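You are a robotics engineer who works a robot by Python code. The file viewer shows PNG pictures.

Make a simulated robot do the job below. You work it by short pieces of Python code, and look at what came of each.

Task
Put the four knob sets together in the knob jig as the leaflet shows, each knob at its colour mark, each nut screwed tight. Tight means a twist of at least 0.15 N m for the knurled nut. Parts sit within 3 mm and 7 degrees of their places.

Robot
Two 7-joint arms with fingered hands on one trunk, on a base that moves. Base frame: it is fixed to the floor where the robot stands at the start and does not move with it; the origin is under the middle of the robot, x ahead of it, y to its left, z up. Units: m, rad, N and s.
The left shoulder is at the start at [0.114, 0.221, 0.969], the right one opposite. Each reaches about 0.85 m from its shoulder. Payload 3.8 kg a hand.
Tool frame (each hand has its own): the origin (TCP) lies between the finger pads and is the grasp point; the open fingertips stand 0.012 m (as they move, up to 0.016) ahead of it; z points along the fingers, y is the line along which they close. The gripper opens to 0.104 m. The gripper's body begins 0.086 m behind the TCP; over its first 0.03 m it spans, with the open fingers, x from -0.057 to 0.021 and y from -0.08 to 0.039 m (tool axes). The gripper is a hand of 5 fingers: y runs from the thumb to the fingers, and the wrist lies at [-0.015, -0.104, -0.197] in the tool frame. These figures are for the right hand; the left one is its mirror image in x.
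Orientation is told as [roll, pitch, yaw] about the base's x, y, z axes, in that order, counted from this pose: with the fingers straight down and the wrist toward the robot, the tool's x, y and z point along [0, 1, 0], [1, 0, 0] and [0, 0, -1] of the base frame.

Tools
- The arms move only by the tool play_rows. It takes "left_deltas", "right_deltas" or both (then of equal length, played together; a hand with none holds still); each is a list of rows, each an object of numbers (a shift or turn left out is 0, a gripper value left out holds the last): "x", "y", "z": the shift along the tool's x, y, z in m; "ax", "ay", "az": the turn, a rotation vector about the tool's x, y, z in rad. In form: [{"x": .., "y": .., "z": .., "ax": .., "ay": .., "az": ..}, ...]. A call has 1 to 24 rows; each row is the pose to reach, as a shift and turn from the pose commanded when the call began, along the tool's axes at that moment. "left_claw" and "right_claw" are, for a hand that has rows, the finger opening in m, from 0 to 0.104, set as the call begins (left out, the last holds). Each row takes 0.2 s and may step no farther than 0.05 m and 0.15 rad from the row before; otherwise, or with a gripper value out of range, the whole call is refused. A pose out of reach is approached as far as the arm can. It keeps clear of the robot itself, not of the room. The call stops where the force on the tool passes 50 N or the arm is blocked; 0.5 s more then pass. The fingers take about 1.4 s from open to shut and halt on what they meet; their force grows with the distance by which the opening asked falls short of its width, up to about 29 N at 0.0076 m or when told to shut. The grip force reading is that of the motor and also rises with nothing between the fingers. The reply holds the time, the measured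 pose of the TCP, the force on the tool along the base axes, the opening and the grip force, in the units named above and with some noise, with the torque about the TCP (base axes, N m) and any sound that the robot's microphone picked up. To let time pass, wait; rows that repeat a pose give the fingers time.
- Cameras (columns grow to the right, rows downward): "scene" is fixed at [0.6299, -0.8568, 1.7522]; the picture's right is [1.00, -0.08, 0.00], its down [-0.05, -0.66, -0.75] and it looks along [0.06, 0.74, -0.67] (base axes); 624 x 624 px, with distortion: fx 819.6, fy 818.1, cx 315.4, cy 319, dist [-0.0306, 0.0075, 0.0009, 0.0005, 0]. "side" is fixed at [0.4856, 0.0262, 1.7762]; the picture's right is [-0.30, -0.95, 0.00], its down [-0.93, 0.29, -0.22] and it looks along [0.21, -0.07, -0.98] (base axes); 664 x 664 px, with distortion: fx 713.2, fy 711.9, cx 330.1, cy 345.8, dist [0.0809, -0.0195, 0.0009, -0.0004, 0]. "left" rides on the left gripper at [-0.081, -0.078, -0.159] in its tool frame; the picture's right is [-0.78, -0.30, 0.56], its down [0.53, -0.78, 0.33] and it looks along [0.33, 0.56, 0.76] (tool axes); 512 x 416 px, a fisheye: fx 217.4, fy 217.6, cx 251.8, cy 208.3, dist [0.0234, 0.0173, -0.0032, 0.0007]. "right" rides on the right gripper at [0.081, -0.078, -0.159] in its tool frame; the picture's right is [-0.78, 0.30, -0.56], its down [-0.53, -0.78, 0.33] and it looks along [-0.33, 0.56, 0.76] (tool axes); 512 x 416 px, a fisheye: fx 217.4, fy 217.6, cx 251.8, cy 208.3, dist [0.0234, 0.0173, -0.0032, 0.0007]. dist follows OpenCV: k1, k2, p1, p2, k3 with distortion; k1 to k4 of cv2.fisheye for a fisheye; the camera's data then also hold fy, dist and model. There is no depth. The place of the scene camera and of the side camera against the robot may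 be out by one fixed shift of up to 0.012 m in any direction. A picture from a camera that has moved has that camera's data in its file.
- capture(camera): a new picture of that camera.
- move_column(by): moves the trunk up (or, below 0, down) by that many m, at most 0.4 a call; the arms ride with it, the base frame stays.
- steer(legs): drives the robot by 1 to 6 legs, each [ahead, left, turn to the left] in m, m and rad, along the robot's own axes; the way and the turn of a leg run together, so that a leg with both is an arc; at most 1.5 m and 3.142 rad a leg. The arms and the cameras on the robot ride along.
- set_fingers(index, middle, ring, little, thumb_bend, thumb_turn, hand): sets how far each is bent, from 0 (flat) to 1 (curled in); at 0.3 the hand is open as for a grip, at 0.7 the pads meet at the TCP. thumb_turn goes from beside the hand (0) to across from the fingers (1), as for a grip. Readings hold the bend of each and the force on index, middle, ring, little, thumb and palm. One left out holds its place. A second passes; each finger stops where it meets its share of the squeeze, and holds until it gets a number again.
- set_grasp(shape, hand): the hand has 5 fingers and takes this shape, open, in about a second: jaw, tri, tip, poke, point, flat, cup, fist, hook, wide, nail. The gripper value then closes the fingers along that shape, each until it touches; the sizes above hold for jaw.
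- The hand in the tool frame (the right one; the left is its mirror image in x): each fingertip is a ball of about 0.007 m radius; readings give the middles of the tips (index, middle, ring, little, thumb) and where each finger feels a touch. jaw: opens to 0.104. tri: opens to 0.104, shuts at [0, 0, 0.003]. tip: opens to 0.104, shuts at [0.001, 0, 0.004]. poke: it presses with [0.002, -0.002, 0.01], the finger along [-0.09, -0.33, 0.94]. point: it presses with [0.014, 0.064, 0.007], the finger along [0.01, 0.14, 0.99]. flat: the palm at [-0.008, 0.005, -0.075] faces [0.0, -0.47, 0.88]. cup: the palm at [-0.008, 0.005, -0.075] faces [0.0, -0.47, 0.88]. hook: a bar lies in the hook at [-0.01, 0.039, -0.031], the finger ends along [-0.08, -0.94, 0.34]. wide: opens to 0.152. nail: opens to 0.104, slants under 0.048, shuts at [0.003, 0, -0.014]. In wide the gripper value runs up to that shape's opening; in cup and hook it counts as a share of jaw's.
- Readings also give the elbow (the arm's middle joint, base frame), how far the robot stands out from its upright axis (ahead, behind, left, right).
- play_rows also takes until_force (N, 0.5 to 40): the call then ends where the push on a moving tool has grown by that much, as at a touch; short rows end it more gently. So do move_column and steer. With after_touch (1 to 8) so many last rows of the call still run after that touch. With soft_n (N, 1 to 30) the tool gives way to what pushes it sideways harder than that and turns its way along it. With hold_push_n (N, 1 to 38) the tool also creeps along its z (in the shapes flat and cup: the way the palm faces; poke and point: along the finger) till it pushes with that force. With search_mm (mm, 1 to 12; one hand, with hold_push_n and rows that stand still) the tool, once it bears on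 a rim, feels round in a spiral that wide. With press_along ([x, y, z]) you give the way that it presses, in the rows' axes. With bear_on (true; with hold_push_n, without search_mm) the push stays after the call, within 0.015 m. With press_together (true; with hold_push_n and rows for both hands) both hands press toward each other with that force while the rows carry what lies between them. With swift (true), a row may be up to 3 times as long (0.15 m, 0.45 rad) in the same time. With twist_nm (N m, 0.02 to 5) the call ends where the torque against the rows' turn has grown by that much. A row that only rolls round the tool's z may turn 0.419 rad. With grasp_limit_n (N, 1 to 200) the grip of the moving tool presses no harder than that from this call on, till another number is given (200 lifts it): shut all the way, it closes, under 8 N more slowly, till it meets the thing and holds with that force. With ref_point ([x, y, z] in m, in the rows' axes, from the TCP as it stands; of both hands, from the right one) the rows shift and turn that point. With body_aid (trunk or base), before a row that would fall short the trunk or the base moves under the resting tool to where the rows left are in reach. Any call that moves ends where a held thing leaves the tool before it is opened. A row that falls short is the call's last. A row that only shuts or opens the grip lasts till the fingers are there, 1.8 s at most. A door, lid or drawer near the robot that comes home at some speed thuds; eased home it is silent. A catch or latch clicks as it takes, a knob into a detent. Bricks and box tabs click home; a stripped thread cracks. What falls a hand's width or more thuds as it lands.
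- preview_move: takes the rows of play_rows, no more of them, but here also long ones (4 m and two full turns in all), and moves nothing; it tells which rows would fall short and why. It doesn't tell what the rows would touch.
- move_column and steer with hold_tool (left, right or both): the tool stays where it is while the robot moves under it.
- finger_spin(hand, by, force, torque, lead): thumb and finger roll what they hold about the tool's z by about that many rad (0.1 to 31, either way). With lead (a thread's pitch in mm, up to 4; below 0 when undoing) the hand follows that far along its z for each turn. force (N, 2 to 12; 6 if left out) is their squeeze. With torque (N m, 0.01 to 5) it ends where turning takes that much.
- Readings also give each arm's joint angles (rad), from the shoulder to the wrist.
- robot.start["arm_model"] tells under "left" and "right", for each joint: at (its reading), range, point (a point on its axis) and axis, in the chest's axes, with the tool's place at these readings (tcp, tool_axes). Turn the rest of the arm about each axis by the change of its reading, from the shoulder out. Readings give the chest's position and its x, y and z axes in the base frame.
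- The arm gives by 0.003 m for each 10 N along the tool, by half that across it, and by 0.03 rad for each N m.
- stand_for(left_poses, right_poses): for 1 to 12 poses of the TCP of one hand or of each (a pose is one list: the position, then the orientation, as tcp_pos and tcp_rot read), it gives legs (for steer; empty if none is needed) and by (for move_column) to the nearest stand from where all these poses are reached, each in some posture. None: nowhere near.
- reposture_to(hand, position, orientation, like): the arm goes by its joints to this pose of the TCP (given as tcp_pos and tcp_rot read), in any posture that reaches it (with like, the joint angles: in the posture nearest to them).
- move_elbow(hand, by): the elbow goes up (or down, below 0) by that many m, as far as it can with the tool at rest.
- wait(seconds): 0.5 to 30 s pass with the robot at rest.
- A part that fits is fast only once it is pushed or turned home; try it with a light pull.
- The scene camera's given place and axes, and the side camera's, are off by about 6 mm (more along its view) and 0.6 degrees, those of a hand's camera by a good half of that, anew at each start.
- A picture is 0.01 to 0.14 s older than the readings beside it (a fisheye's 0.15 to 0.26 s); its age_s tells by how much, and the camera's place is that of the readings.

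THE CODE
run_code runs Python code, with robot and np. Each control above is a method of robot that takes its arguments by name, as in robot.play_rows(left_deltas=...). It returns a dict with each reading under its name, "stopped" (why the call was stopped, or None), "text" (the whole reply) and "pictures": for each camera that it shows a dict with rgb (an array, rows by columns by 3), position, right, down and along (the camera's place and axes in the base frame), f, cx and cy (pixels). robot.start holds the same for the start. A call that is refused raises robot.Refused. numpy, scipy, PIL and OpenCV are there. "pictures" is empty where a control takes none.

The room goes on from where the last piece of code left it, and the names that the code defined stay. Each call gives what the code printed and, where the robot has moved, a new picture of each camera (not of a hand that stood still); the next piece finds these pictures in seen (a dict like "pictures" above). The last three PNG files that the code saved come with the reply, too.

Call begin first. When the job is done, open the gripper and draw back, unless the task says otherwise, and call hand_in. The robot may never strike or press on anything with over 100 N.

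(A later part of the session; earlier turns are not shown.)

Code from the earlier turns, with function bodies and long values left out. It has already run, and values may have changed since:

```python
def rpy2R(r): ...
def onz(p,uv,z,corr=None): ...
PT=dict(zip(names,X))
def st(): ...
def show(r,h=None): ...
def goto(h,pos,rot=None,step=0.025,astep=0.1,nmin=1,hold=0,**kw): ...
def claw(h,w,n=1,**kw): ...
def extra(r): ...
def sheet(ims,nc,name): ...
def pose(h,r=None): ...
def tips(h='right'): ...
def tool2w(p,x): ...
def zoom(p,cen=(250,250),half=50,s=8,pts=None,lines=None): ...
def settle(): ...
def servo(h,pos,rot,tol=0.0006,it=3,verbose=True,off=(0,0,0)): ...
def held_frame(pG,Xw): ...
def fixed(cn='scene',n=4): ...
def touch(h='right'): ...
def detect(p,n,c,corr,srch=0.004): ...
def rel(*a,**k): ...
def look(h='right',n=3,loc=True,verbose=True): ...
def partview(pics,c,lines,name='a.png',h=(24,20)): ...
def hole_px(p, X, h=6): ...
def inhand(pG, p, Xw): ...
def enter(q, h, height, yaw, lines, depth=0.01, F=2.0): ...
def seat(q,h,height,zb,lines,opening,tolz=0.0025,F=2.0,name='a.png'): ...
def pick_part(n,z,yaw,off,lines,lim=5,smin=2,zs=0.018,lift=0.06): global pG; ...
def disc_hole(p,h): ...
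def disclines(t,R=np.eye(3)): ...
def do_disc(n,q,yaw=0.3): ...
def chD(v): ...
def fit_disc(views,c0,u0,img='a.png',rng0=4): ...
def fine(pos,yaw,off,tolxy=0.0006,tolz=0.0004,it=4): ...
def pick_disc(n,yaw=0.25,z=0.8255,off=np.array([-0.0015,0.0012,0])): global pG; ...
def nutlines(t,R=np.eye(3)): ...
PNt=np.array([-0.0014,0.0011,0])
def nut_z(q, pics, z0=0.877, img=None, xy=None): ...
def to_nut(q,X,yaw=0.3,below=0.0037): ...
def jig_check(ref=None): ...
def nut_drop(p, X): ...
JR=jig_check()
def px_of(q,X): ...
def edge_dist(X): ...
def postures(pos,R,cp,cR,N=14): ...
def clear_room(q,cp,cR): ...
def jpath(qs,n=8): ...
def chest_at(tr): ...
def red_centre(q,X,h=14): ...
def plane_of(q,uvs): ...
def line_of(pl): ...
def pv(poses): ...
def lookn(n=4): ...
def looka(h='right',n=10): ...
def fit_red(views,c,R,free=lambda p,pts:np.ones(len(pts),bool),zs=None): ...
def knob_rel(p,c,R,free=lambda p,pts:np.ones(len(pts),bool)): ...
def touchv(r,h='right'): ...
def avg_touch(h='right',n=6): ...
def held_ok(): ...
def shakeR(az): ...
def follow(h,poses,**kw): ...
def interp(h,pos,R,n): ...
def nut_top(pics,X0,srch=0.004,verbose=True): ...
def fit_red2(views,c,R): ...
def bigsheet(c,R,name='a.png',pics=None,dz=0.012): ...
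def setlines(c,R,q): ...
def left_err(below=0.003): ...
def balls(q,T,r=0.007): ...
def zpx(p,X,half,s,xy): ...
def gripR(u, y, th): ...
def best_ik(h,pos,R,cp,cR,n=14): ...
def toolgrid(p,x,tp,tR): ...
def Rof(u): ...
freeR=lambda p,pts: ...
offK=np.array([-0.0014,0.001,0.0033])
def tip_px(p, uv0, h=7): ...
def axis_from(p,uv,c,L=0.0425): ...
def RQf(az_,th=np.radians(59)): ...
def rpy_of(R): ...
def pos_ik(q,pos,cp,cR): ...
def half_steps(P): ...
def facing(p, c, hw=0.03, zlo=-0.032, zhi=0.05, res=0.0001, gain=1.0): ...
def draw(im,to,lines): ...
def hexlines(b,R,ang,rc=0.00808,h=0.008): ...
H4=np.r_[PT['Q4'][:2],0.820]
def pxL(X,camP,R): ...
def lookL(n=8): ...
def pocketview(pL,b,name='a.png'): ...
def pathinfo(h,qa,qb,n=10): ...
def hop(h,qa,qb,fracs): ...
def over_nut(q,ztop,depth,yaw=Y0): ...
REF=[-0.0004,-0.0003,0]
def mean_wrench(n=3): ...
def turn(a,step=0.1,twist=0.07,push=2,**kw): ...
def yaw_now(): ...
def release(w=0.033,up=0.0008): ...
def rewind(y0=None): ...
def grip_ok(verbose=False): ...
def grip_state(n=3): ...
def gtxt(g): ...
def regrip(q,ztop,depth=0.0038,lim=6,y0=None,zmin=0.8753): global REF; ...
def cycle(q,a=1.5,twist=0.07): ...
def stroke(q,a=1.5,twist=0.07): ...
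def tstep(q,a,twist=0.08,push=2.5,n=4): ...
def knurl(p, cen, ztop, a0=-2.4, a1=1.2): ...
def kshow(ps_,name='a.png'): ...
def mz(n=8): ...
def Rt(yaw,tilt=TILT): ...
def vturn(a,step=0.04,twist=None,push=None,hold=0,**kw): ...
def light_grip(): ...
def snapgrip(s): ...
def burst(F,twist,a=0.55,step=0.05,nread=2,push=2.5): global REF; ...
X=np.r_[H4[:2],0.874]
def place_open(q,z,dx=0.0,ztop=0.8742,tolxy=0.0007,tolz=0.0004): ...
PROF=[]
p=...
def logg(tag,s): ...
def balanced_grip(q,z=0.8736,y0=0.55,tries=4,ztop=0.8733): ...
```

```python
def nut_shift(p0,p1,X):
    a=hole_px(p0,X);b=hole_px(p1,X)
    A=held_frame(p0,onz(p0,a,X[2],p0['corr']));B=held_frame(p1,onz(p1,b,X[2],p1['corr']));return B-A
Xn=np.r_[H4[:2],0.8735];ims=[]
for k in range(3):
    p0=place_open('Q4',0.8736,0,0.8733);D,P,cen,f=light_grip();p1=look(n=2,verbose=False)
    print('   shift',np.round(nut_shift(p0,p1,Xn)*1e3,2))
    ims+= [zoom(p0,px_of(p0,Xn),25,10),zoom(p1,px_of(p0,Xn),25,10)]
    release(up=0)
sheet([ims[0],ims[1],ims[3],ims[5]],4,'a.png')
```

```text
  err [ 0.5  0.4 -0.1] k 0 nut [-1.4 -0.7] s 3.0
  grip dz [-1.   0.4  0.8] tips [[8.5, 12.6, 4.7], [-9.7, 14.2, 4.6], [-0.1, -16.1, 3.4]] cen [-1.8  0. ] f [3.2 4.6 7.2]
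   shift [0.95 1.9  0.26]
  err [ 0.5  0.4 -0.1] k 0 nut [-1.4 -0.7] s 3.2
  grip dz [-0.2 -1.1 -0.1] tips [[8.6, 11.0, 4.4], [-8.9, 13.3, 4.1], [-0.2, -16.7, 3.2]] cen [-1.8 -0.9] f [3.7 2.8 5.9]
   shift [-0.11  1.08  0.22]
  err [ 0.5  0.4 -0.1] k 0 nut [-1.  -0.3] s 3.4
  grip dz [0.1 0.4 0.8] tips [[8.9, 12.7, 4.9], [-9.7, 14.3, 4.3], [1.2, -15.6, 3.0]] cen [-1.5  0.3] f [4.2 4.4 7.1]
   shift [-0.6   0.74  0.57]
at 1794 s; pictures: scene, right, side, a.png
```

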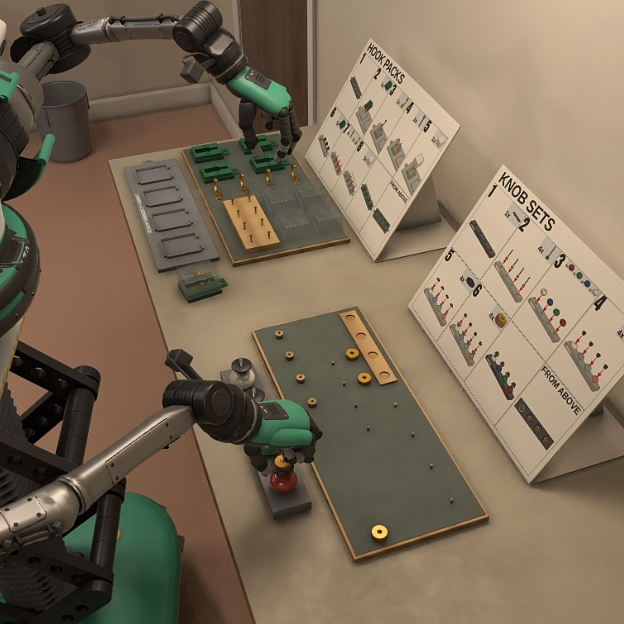

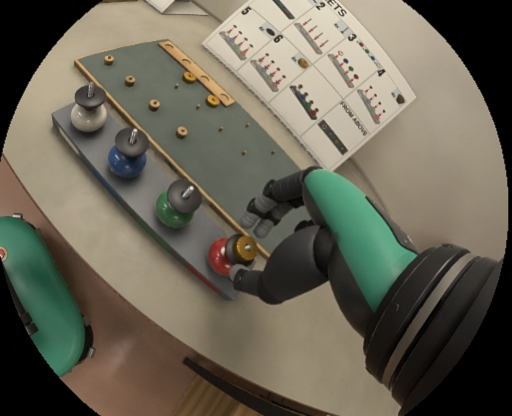

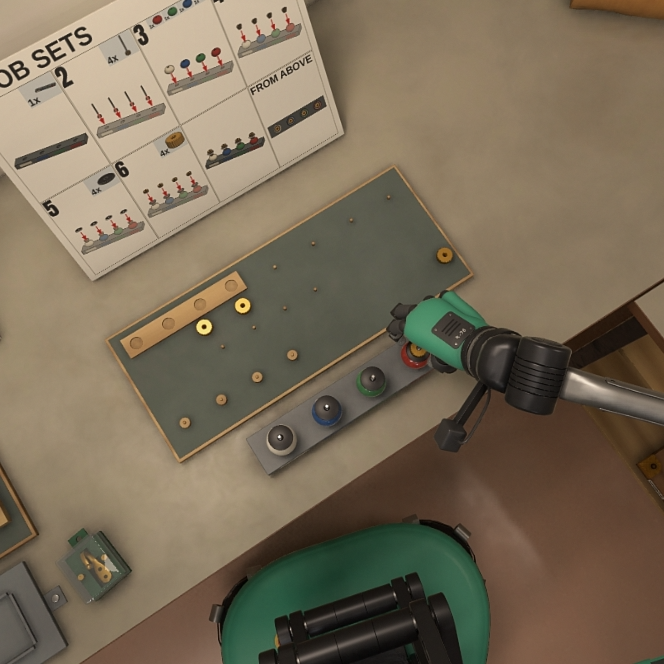

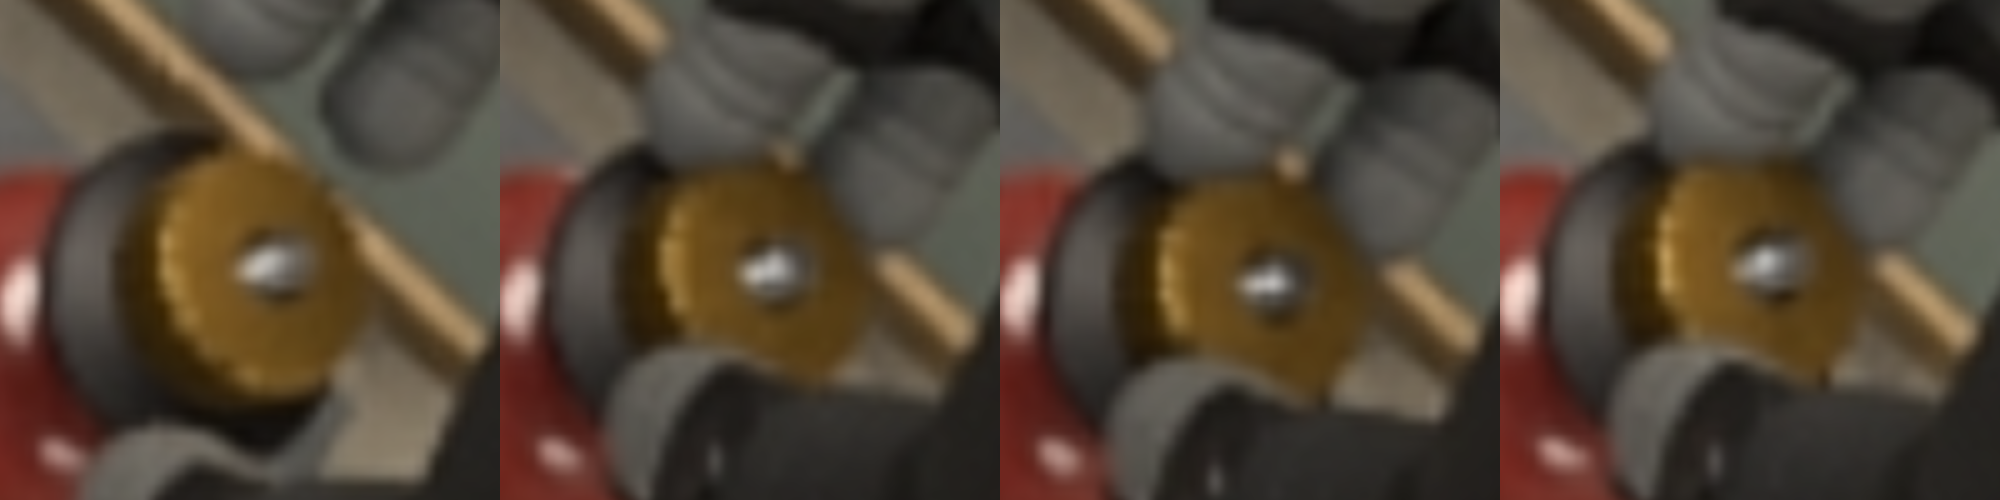

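```python
def tip_shift(p0,p1,X):
    uv=px_of(p0,X);a=tip_px(p0,uv,4);a=tip_px(p0,a,4);b=tip_px(p1,a,4);b=tip_px(p1,b,4)
    d=held_frame(p0,onz(p0,b,X[2],p0['corr']))-held_frame(p0,onz(p0,a,X[2],p0['corr']));return d
def balanced_grip(q,z=0.8736,y0=0.55,tries=5,ztop=0.8733):
    if abs(yaw_now()-y0)>0.06: vturn(yaw_now()-y0,step=0.12);settle()
    for k in range(tries):
        p0=place_open(q,z,0,ztop);D,P,cen,f=light_grip();p1=look(n=2,verbose=False);d=tip_shift(p0,p1,np.r_[PT[q][:2],0.875]);print('   shift',np.round(d*1e3,1))
        if abs(d[0])<0.0011 and abs(d[1])<0.0018 and abs(f[0]-f[1])<1.6 and D[:,2].max()<0.0016: return True
        release(up=0)
    return False
def burst(F,twist,a=0.55,step=0.05,nread=2,push=2.5):
    global REF;REF=[-0.0003,0.0,0.0]
    s=claw('right',0.0,n=2,grasp_limit_n=F);cen,P,dz,f=logg('squeeze',s);M=[]
    if abs(cen[0]-P[2,0])<0.0035 and abs(f[0]-f[1])<0.3*F and np.nanmax(dz)<0.003:
        y=yaw_now();s=vturn(a,step=step,twist=twist,push=push);logg('turn %.2f'%(y-yaw_now()),s);M.append(s['right_moment'][2])
        for i in range(nread):
            s=settle();cen,P,dz,f=logg('hold',s);M.append(s['right_moment'][2])
            if abs(cen[0]-P[2,0])>0.0038 or abs(f[0]-f[1])>0.4*F: break
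    else: print('  unbalanced, no twist')
    s=claw('right',0.0,n=1,grasp_limit_n=5);logg('ease',s)
    release(up=0.0005);print('  torque',M,'mean %.3f'%(np.mean(M) if M else 0));return M
assert balanced_grip('Q4')
M=burst(15,0.19,a=0.9,step=0.08);print(jig_check(JR))
p=look(verbose=False);partview([p,fixed('scene')],X,nutlines(X),h=(30,24))
```

```text
err [ 0.5  0.4 -0.1] k 0 nut [-0.9 -0.4] s 3.5
  grip dz [0.2 0.5 0.5] tips [[9.2, 13.1, 3.3], [-9.3, 13.0, 3.9], [0.1, -17.2, 2.8]] cen [ 0.1 -0.7] f [3.1 3.1 5.9]
   shift [ 0.3 -1.3 -0.1]
  squeeze t 1798.9 z 0.8755 Mz -0.05 F [0.6, 0.0, -0.8] f [7.4, 7.6, 13.9] cen [-0.4  0.3] thx -0.8 rad 15.3 dz [ 0.  -0.1  1.4] tz [4.3 4.  1.1]  
  turn 0.89 t 1802.1 z 0.8818 Mz 0.09 F [0.2, 0.9, 1.9] f [3.5, 6.0, 18.2] cen [-1.3  3.2] thx -5.3 rad 11.9 dz [8.4 7.7 8.3] tz [2.9 4.7 0.6]  
  hold t 1802.6 z 0.8818 Mz 0.12 F [0.1, 1.0, 2.7] f [3.7, 5.6, 17.6] cen [-1.3  3.2] thx -5.3 rad 11.9 dz [7.6 8.  7.9] tz [2.9 4.7 0.6]  
  ease t 1803.2 z 0.8812 Mz 0.08 F [-0.3, 0.0, 2.6] f [2.2, 3.3, 13.2] cen [-1.8  2.5] thx -3.6 rad 11.5 dz [6.4 7.5 7.4] tz [3.  4.6 1.2]  
  torque [0.09, 0.12] mean 0.105
[[-0.37, -0.08], [-0.18, -0.11]]
at 1807 s; pictures: scene, right, side, a.png
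```

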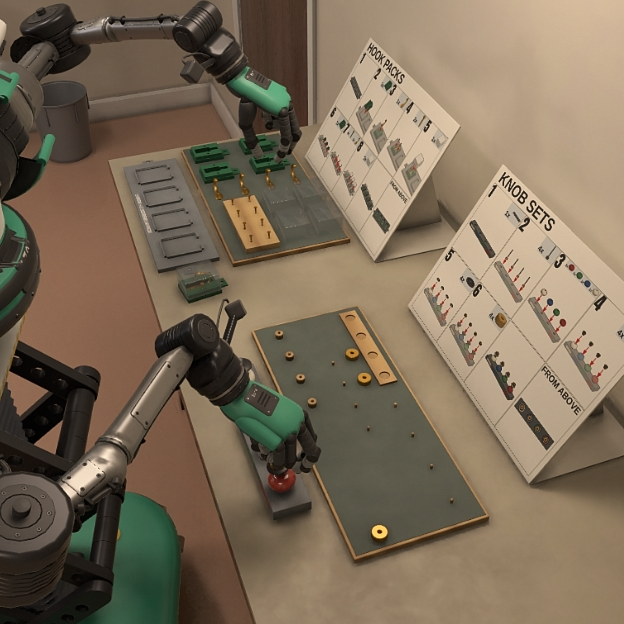

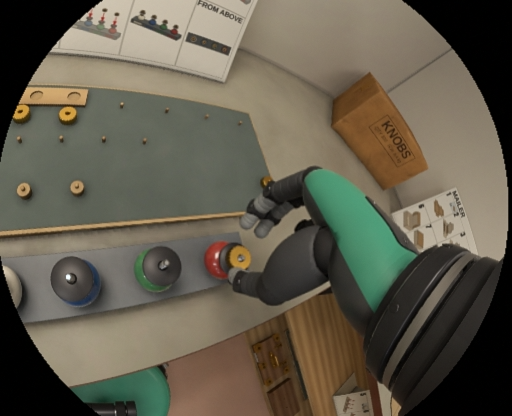

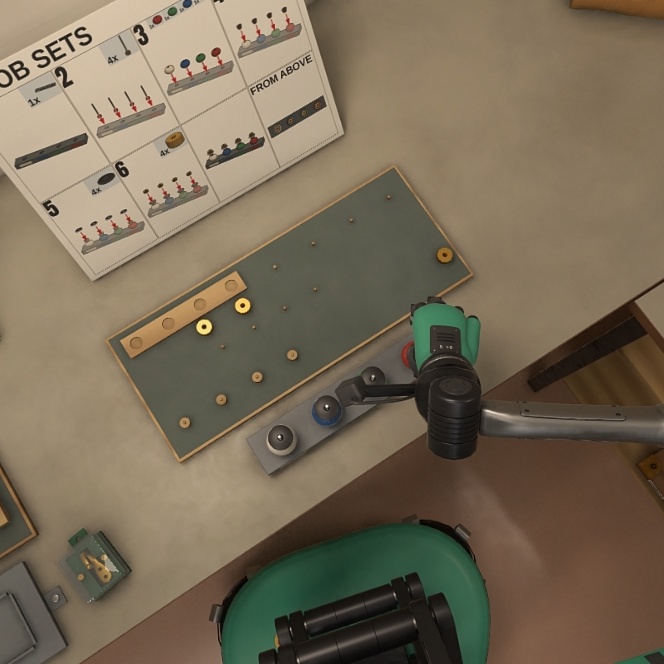

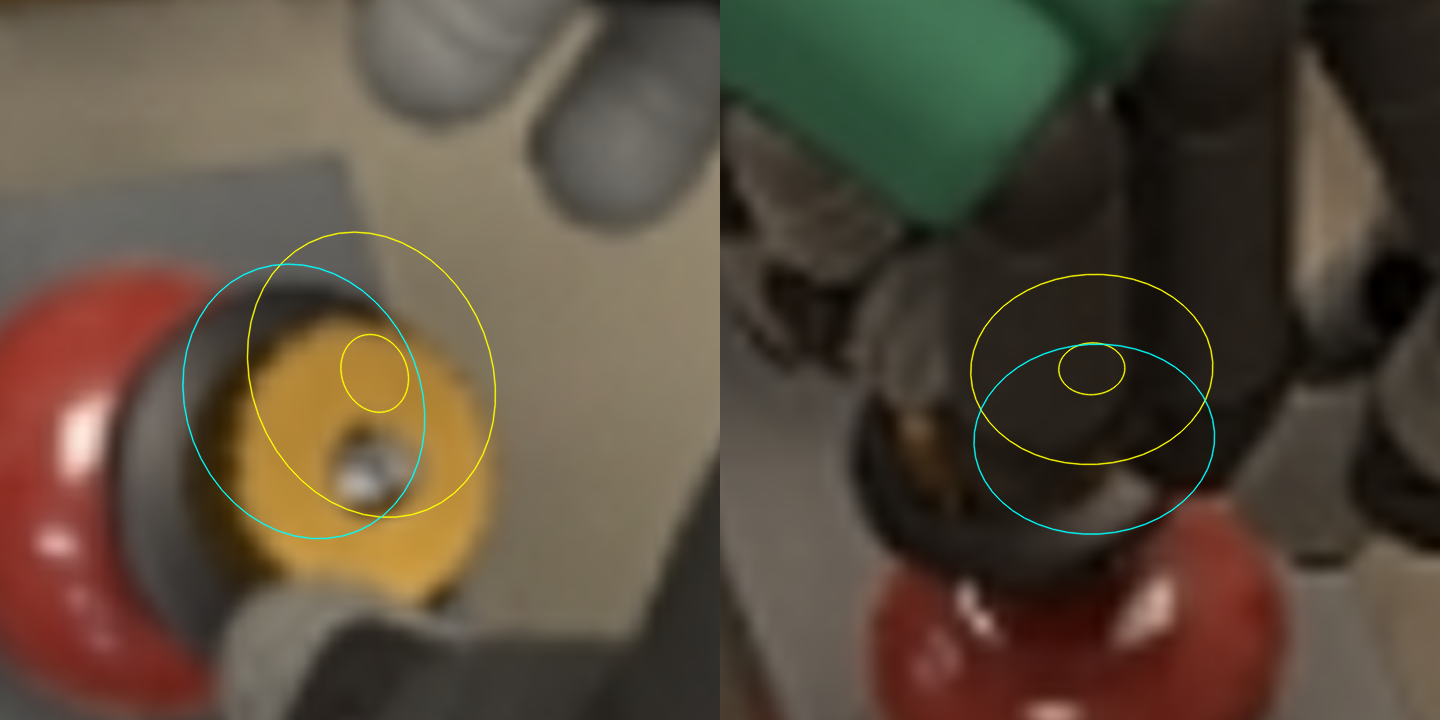

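```python
print(touch(),st()['right_finger forces'],np.round(tool2w(p,PNt),4))
yv=pose('right')[1][:,1].copy();yv[2]=0;yv/=np.linalg.norm(yv)
def nut_xy(p,z=0.8735,srch=0.009):
    X_,par,s=detect(p,'N',np.r_[H4[:2],z],p['corr'],srch);return X_,s
X_,s=nut_xy(p);print(np.round((X_-H4)*1e3,1),s);d=np.r_[(X_-H4)[:2],0];print('along y',d@yv)
r=rel('right',-yv*0.003,n=3,until_force=1.5)
p=look(verbose=False);X2,s=nut_xy(p);print(np.round((X2-H4)*1e3,1),s,np.round(tool2w(p,PNt),4))
partview([p,fixed('scene')],X,nutlines(X),h=(30,24))
```

```text
None [0.0, 0.0, 0.0, 0.0, 0.0, 0.0] [ 0.6369 -0.141   0.8814]
[-6.8  0.8 53.5] 5.497097969055176
along y -0.006607460401764954
[-0.1  0.8 53.5] 4.25643253326416 [ 0.635  -0.1381  0.879 ]
at 1808 s; pictures: scene, side, a.png
```

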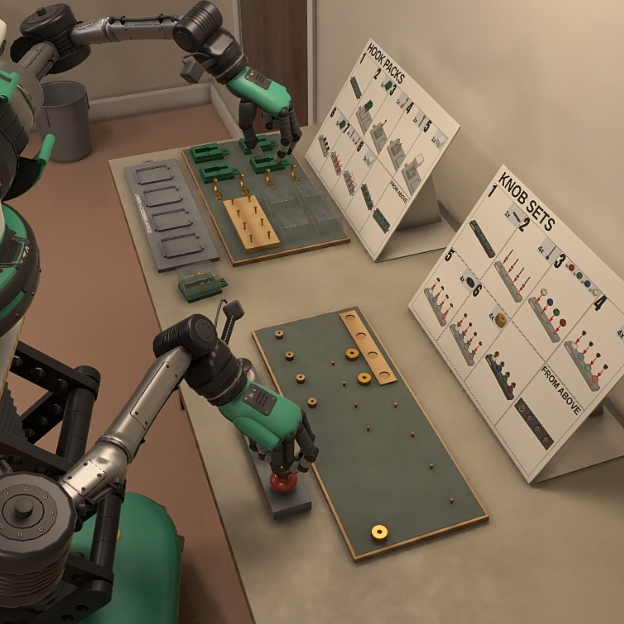

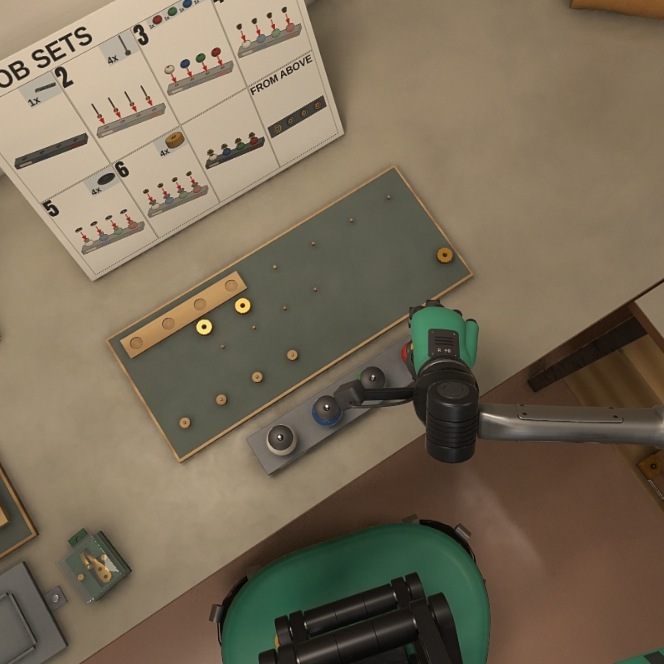

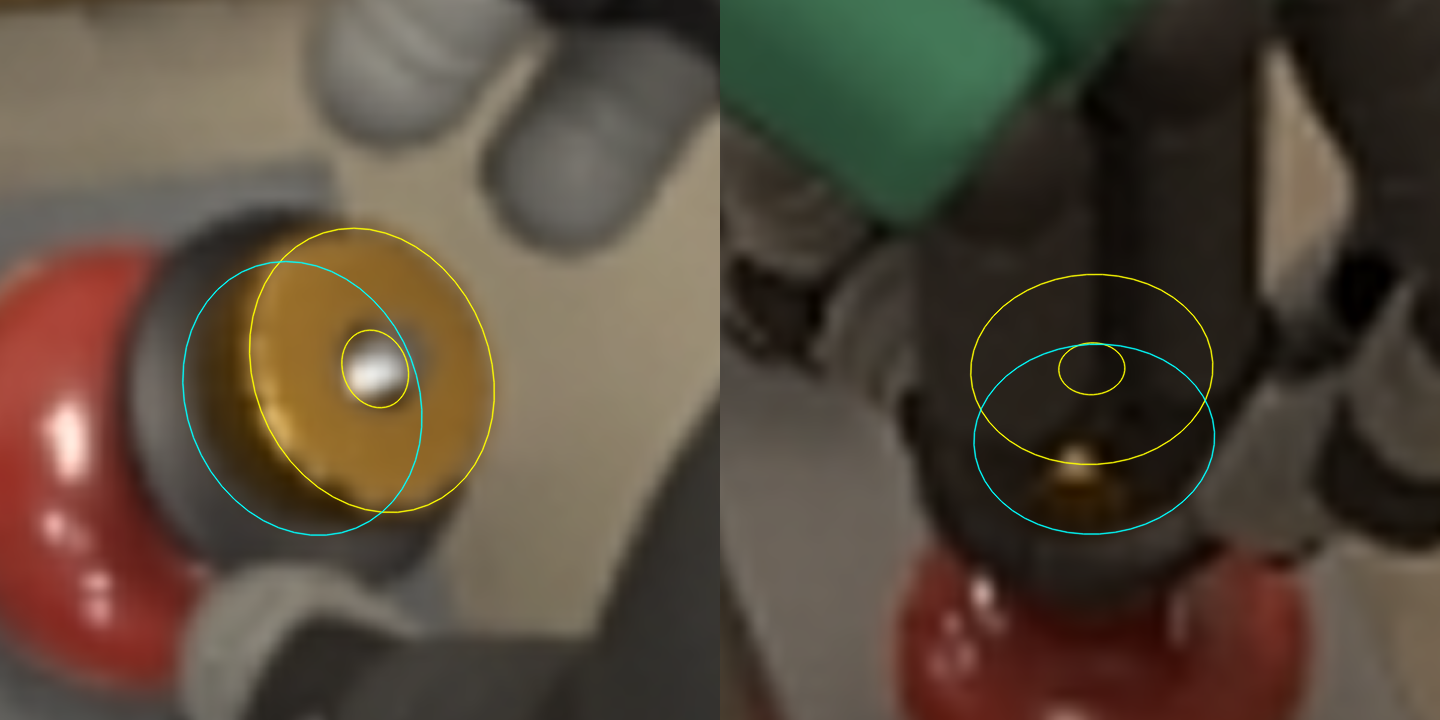

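```python
r=rel('right',[0.002,-0.001,0.004],n=2,until_force=3);r=rel('right',[0,0,0.025],n=6,until_force=3);assert not r['stopped']
def over_knob(q,yaw,z=0.8352):
    xy=PT[q][:2];R=rpy2R([0,0,yaw])
    goto('right',np.r_[xy,0.915]-R@offK,[0,0,yaw],step=0.02,right_claw=0.053)
    p=servo('right',np.r_[xy,0.895],[0,0,yaw],off=offK,tol=0.001,it=2,verbose=False)
    r=rel('right',np.r_[xy,z+0.018]-tool2w(p,offK),n=10,until_force=2.5)
    if r['stopped']: print('ABORT',r['stopped']);return None
    p=look(verbose=False)
    r=rel('right',np.r_[xy,z]-tool2w(p,offK),n=8,until_force=2.5)
    if r['stopped']: print('ABORT',r['stopped']);return None
    settle();return fine(np.r_[xy,z],yaw,offK,tolxy=0.0008,tolz=0.0007)
p=over_knob('Q4',0.55);show(st(),'right');print(touch())
ps=fixed('scene',6);cKn=np.r_[H4[:2],0.8345]
bigsheet(cKn,np.eye(3),pics=(p,ps))
```

```text
fine [-1.01 -0.07  2.23]
  fine [0.6  0.12 0.03]
t=1821.0 stopped=None
 right pos [ 0.6356 -0.1371  0.8408] rot [-0.003  0.003  0.546] F [-0.2, -0.2, 0.2] M [-0.02, -0.02, 0.01] w 0.0519 gf 0.0 ff [0.1, 0.1, 0.0, 0.1, 0.0, 0.0] q [ 1.27  1.22 -1.56  2.1  -2.22  0.74 -2.6 ]
None
at 1821 s; pictures: scene, right, side, a.png
```

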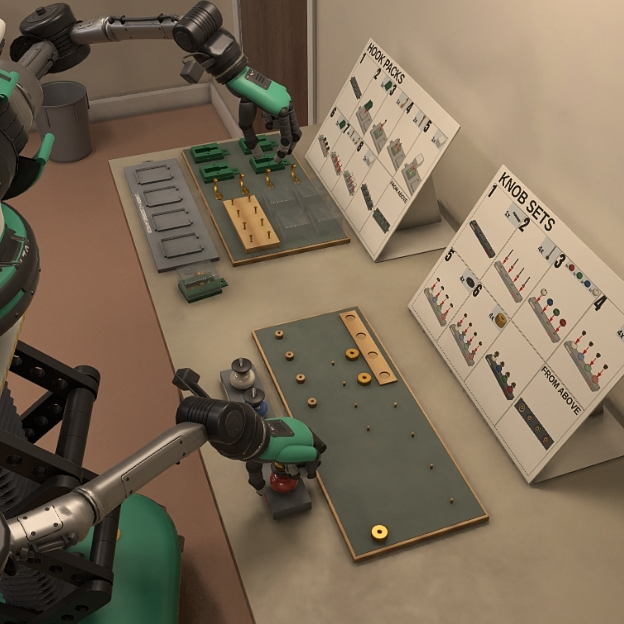

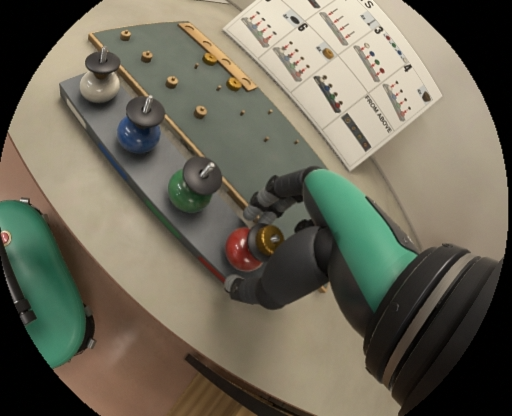

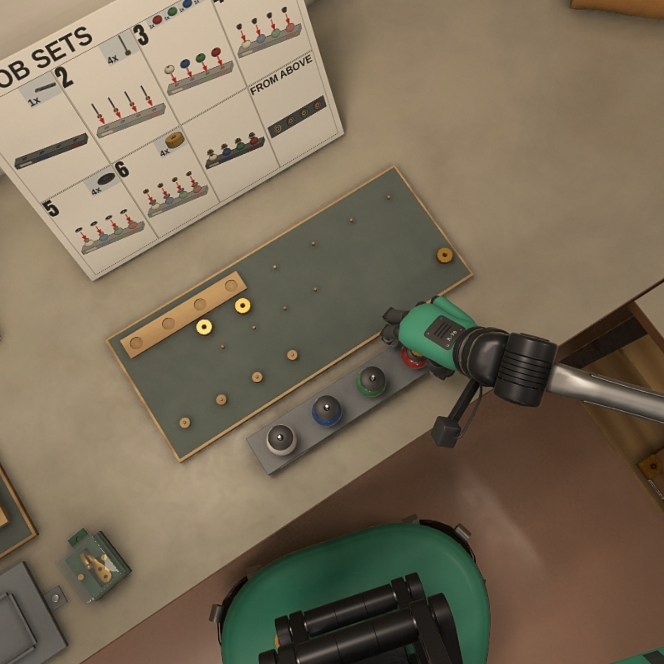

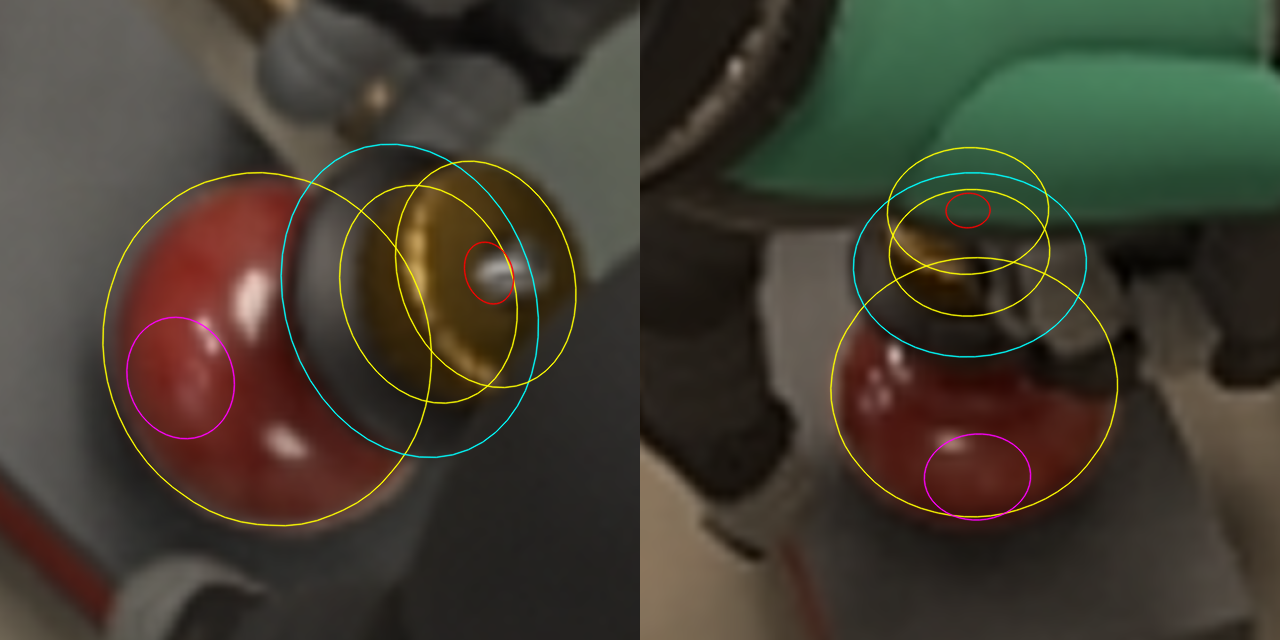

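```python
claw('right',0.0,n=3,grasp_limit_n=3.5);s=claw('right',0.0,n=2,grasp_limit_n=10);s=settle();logg('grip',s);print(mz(4))
REF=[0.0,0.0,0.0]
for k in range(5):
    s=vturn(0.08,step=0.04,twist=0.12);logg('turn',s);m=mz(4);print(round(yaw_now(),2),m)
    if m[0]>0.2 or s['stopped']: break
print(jig_check(JR))
```

```text
grip t 1824.0 z 0.8407 Mz -0.02 F [-0.9, 0.5, -0.4] f [4.6, 5.1, 9.3] cen [-0.5 -0.5] thx -0.8 rad 23.6 dz [-0.8 -1.5  0.3] tz [3.6 4.6 2.7]  
(-0.0125, 0.03766629793329841, array([ 0. ,  0.2, -0.2]), array([4.6, 5. , 9.3]))
  turn t 1826.8 z 0.8397 Mz 0.01 F [-0.6, 1.2, 0.5] f [4.6, 4.8, 9.5] cen [-0.5 -0.5] thx -0.8 rad 23.6 dz [ 0.3 -0.9  0.3] tz [3.6 4.6 2.7]  
0.46 (0.0125, 0.016393596310755, array([-0.4,  0.3,  0.2]), array([4.6, 4.8, 9.5]))
  turn t 1829.9 z 0.8395 Mz 0.08 F [0.1, 0.0, 0.5] f [4.7, 5.8, 9.5] cen [-0.5 -0.5] thx -0.8 rad 23.6 dz [-0.1  0.1  0.3] tz [3.6 3.8 2.7]  
0.39 (0.07250000000000001, 0.021650635094610966, array([-0.2,  0.2,  0.1]), array([4.8, 5.7, 9.5]))
  turn t 1832.8 z 0.8395 Mz 0.15 F [0.7, 0.8, -0.1] f [5.2, 6.0, 8.4] cen [-4.  -0.4] thx -1.0 rad 23.6 dz [-0.5 -0.2  1.6] tz [3.7 4.2 2.1]  
0.31 (0.22249999999999998, 0.017853571071357124, array([-0.2,  0.9,  0. ]), array([5. , 5.4, 8.6]))
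[[-0.46, -0.16], [-0.1, -0.09]]
at 1835 s; pictures: scene, right, side
```

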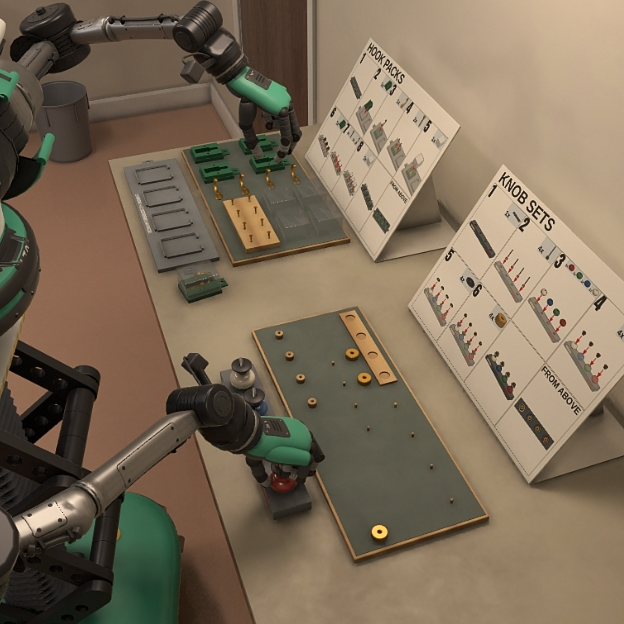

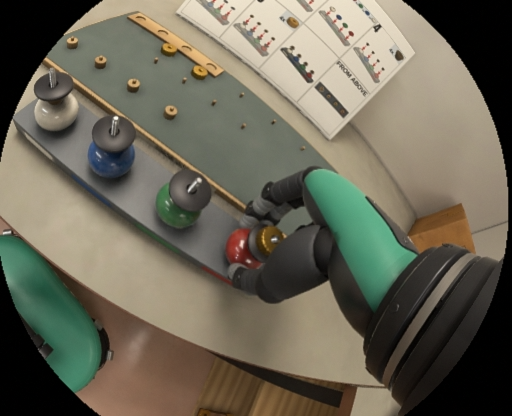

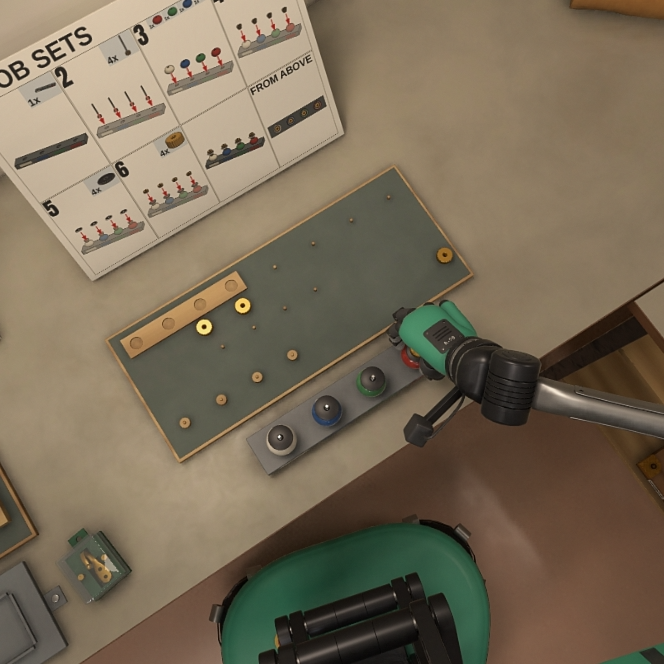

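```python
s=vturn(-0.10,step=0.05);logg('back',s)
release(0.053,up=0);print(jig_check(JR))
r=rel('right',[0,0,0.02],n=5,until_force=3);assert not r['stopped']
r=rel('right',[0,0,0.04],n=6,until_force=3);assert not r['stopped']
claw('right',0.033,n=2)
r=goto('right',np.r_[H4[:2],0.892]-Rt(0.55)@PNt,Rt(0.55),step=0.008);settle()
p=look(verbose=False);e=np.r_[H4[:2],0.8760-0.0035]-tool2w(p,PNt+[0,0,0.0035]);r=rel('right',e,n=8,until_force=2.5);assert not r['stopped']
assert balanced_grip('Q4',z=0.8734)
REF=[-0.0003,0,0]
for lim,a in ((6,0.28),(8,0.16),(10,0.16)):
    claw('right',0.0,n=2,grasp_limit_n=lim);s=vturn(a,step=0.04);cen,P,dz,f=logg('turn',s);m=mz(6);print(lim,m)
    if np.nanmax(dz)>0.003: break
logg('end',st());release(up=0)
```

```text
back t 1835.7 z 0.8406 Mz 0.07 F [0.5, -0.7, 0.4] f [4.9, 5.0, 9.0] cen [-0.3 -0. ] thx 2.5 rad 23.6 dz [0.2 0.3 0.9] tz [4.  3.9 2.9]  
[[-0.49, -0.16], [-0.05, -0.11]]
  err [-0.2  0.4  0.1] k 2 nut [-0.7 -0.5] s 3.6
  grip dz [-0.9  1.5 -0.1] tips [[9.3, 13.3, 3.8], [-9.6, 12.1, 2.5], [-0.2, -17.3, 3.2]] cen [ 0.7 -0.8] f [2.4 2.7 4.6]
   shift [ 0.1 -0.4 -0. ]
  turn t 1854.6 z 0.8740 Mz 0.05 F [-0.1, -0.2, 2.1] f [1.9, 3.5, 3.7] cen [-0.7 -0.9] thx -0.7 rad 16.6 dz [0.8 2.1 0.2] tz [3.8 3.9 2.9]  
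6 (0.03333333333333333, 0.012472191289246473, array([ 0.2, -0. ,  2.9]), array([2.9, 4.4, 5. ]))
  turn t 1859.8 z 0.8739 Mz 0.06 F [-0.2, 0.5, 0.5] f [4.7, 4.5, 6.2] cen [-0.9  0.1] thx -0.8 rad 15.7 dz [-1.1  2.8 -0.9] tz [4.1 4.4 3.7]  
8 (0.06, 0.012909944487358058, array([-0.5,  0.7,  0.5]), array([4.7, 4.4, 6.9]))
  turn t 1864.5 z 0.8743 Mz 0.15 F [0.1, 1.7, -0.5] f [5.9, 5.6, 9.6] cen [-0.2 -0.6] thx -1.2 rad 15.9 dz [-0.6  1.6  0.1] tz [2.8 4.  2.8]  
10 (0.14333333333333334, 0.021343747458109498, array([-0.4,  0.9,  0.7]), array([6.7, 4.7, 9.9]))
  end t 1867.6 z 0.8741 Mz 0.17 F [-1.0, 1.3, 0.8] f [7.4, 4.7, 10.2] cen [ 0.3 -0.4] thx 0.1 rad 15.4 dz [-0.5  1.3  0.2] tz [3.2 2.9 3.5]
at 1870 s; pictures: scene, right, side
```

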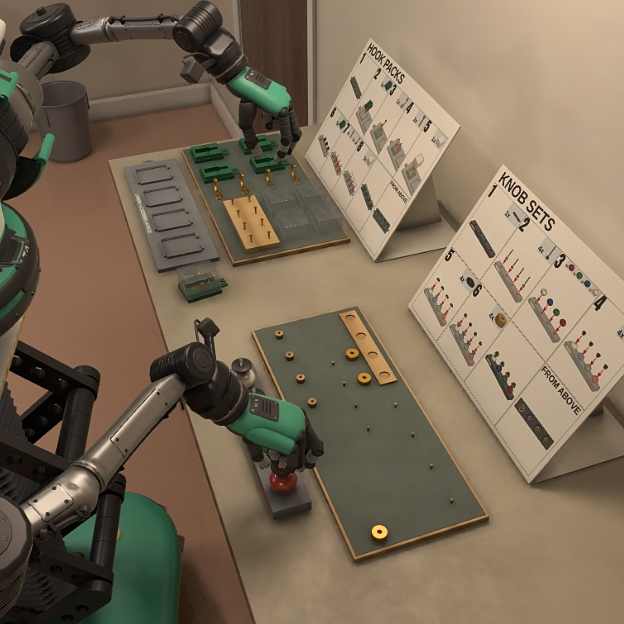

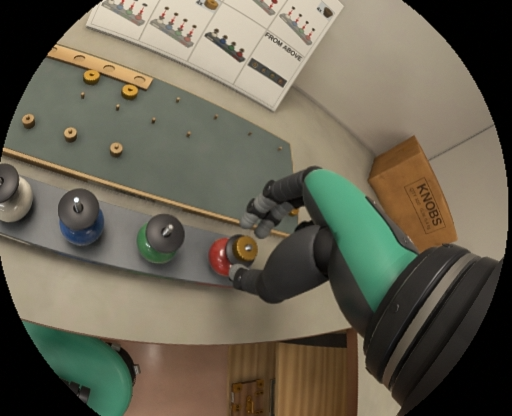

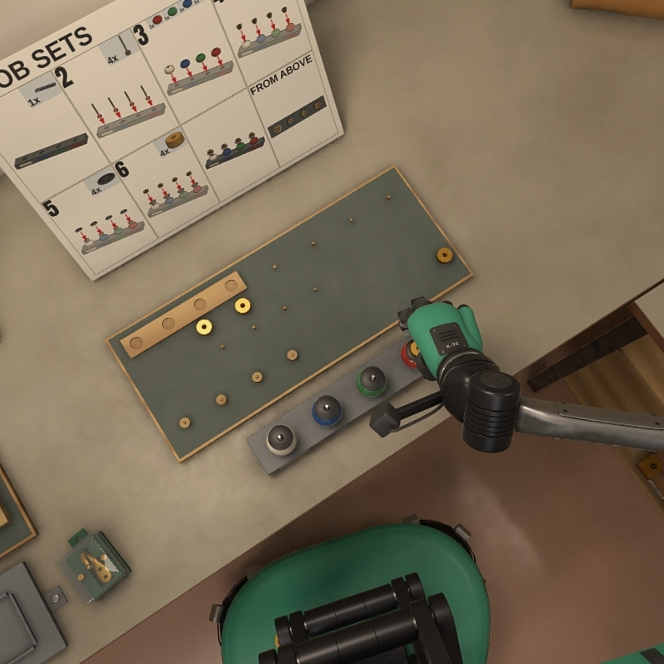

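```python
def tighten(F=13,target=0.195,da=0.14,nmax=5,first=0.24):
    global REF;REF=[-0.0003,0.0,0.0]
    s=claw('right',0.0,n=2,grasp_limit_n=F);cen,P,dz,f=logg('squeeze',s);log=[]
    for k in range(nmax):
        if abs(f[0]-f[1])>0.38*F or not np.nanmax(dz)<0.0036 or abs(cen[0]-P[2,0])>0.004: print('  grip not good, stop');break
        s=vturn(first if k==0 else da,step=0.047,twist=0.2);M=[s['right_moment'][2]]
        s=settle();M.append(s['right_moment'][2]);s=settle();M.append(s['right_moment'][2])
        if np.mean(M)>target-0.01:
            for i in range(3): s=settle();M.append(s['right_moment'][2])
        cen,P,dz,f=logg('yaw %.2f M %.3f'%(yaw_now(),np.mean(M)),s);log.append(round(float(np.mean(M)),3))
        if np.mean(M)>target: break
    s=claw('right',0.0,n=1,grasp_limit_n=5);release(up=0);print('  torques',log);return log
assert balanced_grip('Q4',z=0.8734)
log=tighten();print(jig_check(JR))
p=look(verbose=False);partview([p,fixed('scene')],X,nutlines(X),h=(30,24))
```

```text
err [-0.1 -0.4 -0.2] k 3 nut [-0.8 -0.4] s 3.4
  grip dz [-1.4  0.2 -0.4] tips [[9.3, 14.1, 4.0], [-8.8, 15.1, 4.1], [-0.3, -14.0, 3.1]] cen [-0.5  1.7] f [2.  3.5 6.6]
   shift [-0.2  1.3  0.1]
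  squeeze t 1878.4 z 0.8736 Mz 0.02 F [-0.8, 0.0, 0.5] f [6.0, 7.2, 12.4] cen [-0.3  0.9] thx -0.3 rad 14.9 dz [ 0.  -1.   0.1] tz [2.5 3.9 3.1]  
  yaw 0.32 M 0.080 t 1881.1 z 0.8731 Mz 0.10 F [-1.6, 1.4, 0.2] f [5.5, 6.7, 11.5] cen [-3.   0.5] thx 0.6 rad 16.0 dz [-0.5 -0.7 -1. ] tz [3.2 4.5 3.2]  
  yaw 0.17 M 0.067 t 1883.1 z 0.8753 Mz 0.06 F [-1.5, 0.1, 0.3] f [5.4, 6.9, 13.2] cen [-1.7  0.5] thx -0.4 rad 15.1 dz [ 0.  -2.4  0.3] tz [3.2 4.6 3.2]  
  yaw 0.04 M 0.153 t 1885.2 z 0.8756 Mz 0.16 F [-2.1, 2.0, 0.2] f [6.8, 6.2, 14.3] cen [-1.8  0.4] thx -1.5 rad 15.2 dz [-0.5 -0.1  0.6] tz [3.2 3.5 3. ]  
  yaw -0.10 M 0.163 t 1887.2 z 0.8755 Mz 0.17 F [-0.5, 2.8, 0.7] f [8.5, 6.3, 13.2] cen [-1.8  0.4] thx -1.5 rad 15.2 dz [-0.5 -0.8  1.3] tz [3.2 3.5 3. ]  
  yaw -0.25 M 0.067 t 1889.4 z 0.8781 Mz -0.02 F [-0.3, 0.1, 4.1] f [4.1, 8.0, 11.4] cen [-2.7  2.6] thx 3.9 rad 12.7 dz [6.9 7.8 3.1] tz [2.1 2.8 1.5]  
  torques [0.08, 0.067, 0.153, 0.163, 0.067]
[[-0.58, -0.19], [-0.2, -0.1]]
at 1893 s; pictures: scene, right, side, a.png
```

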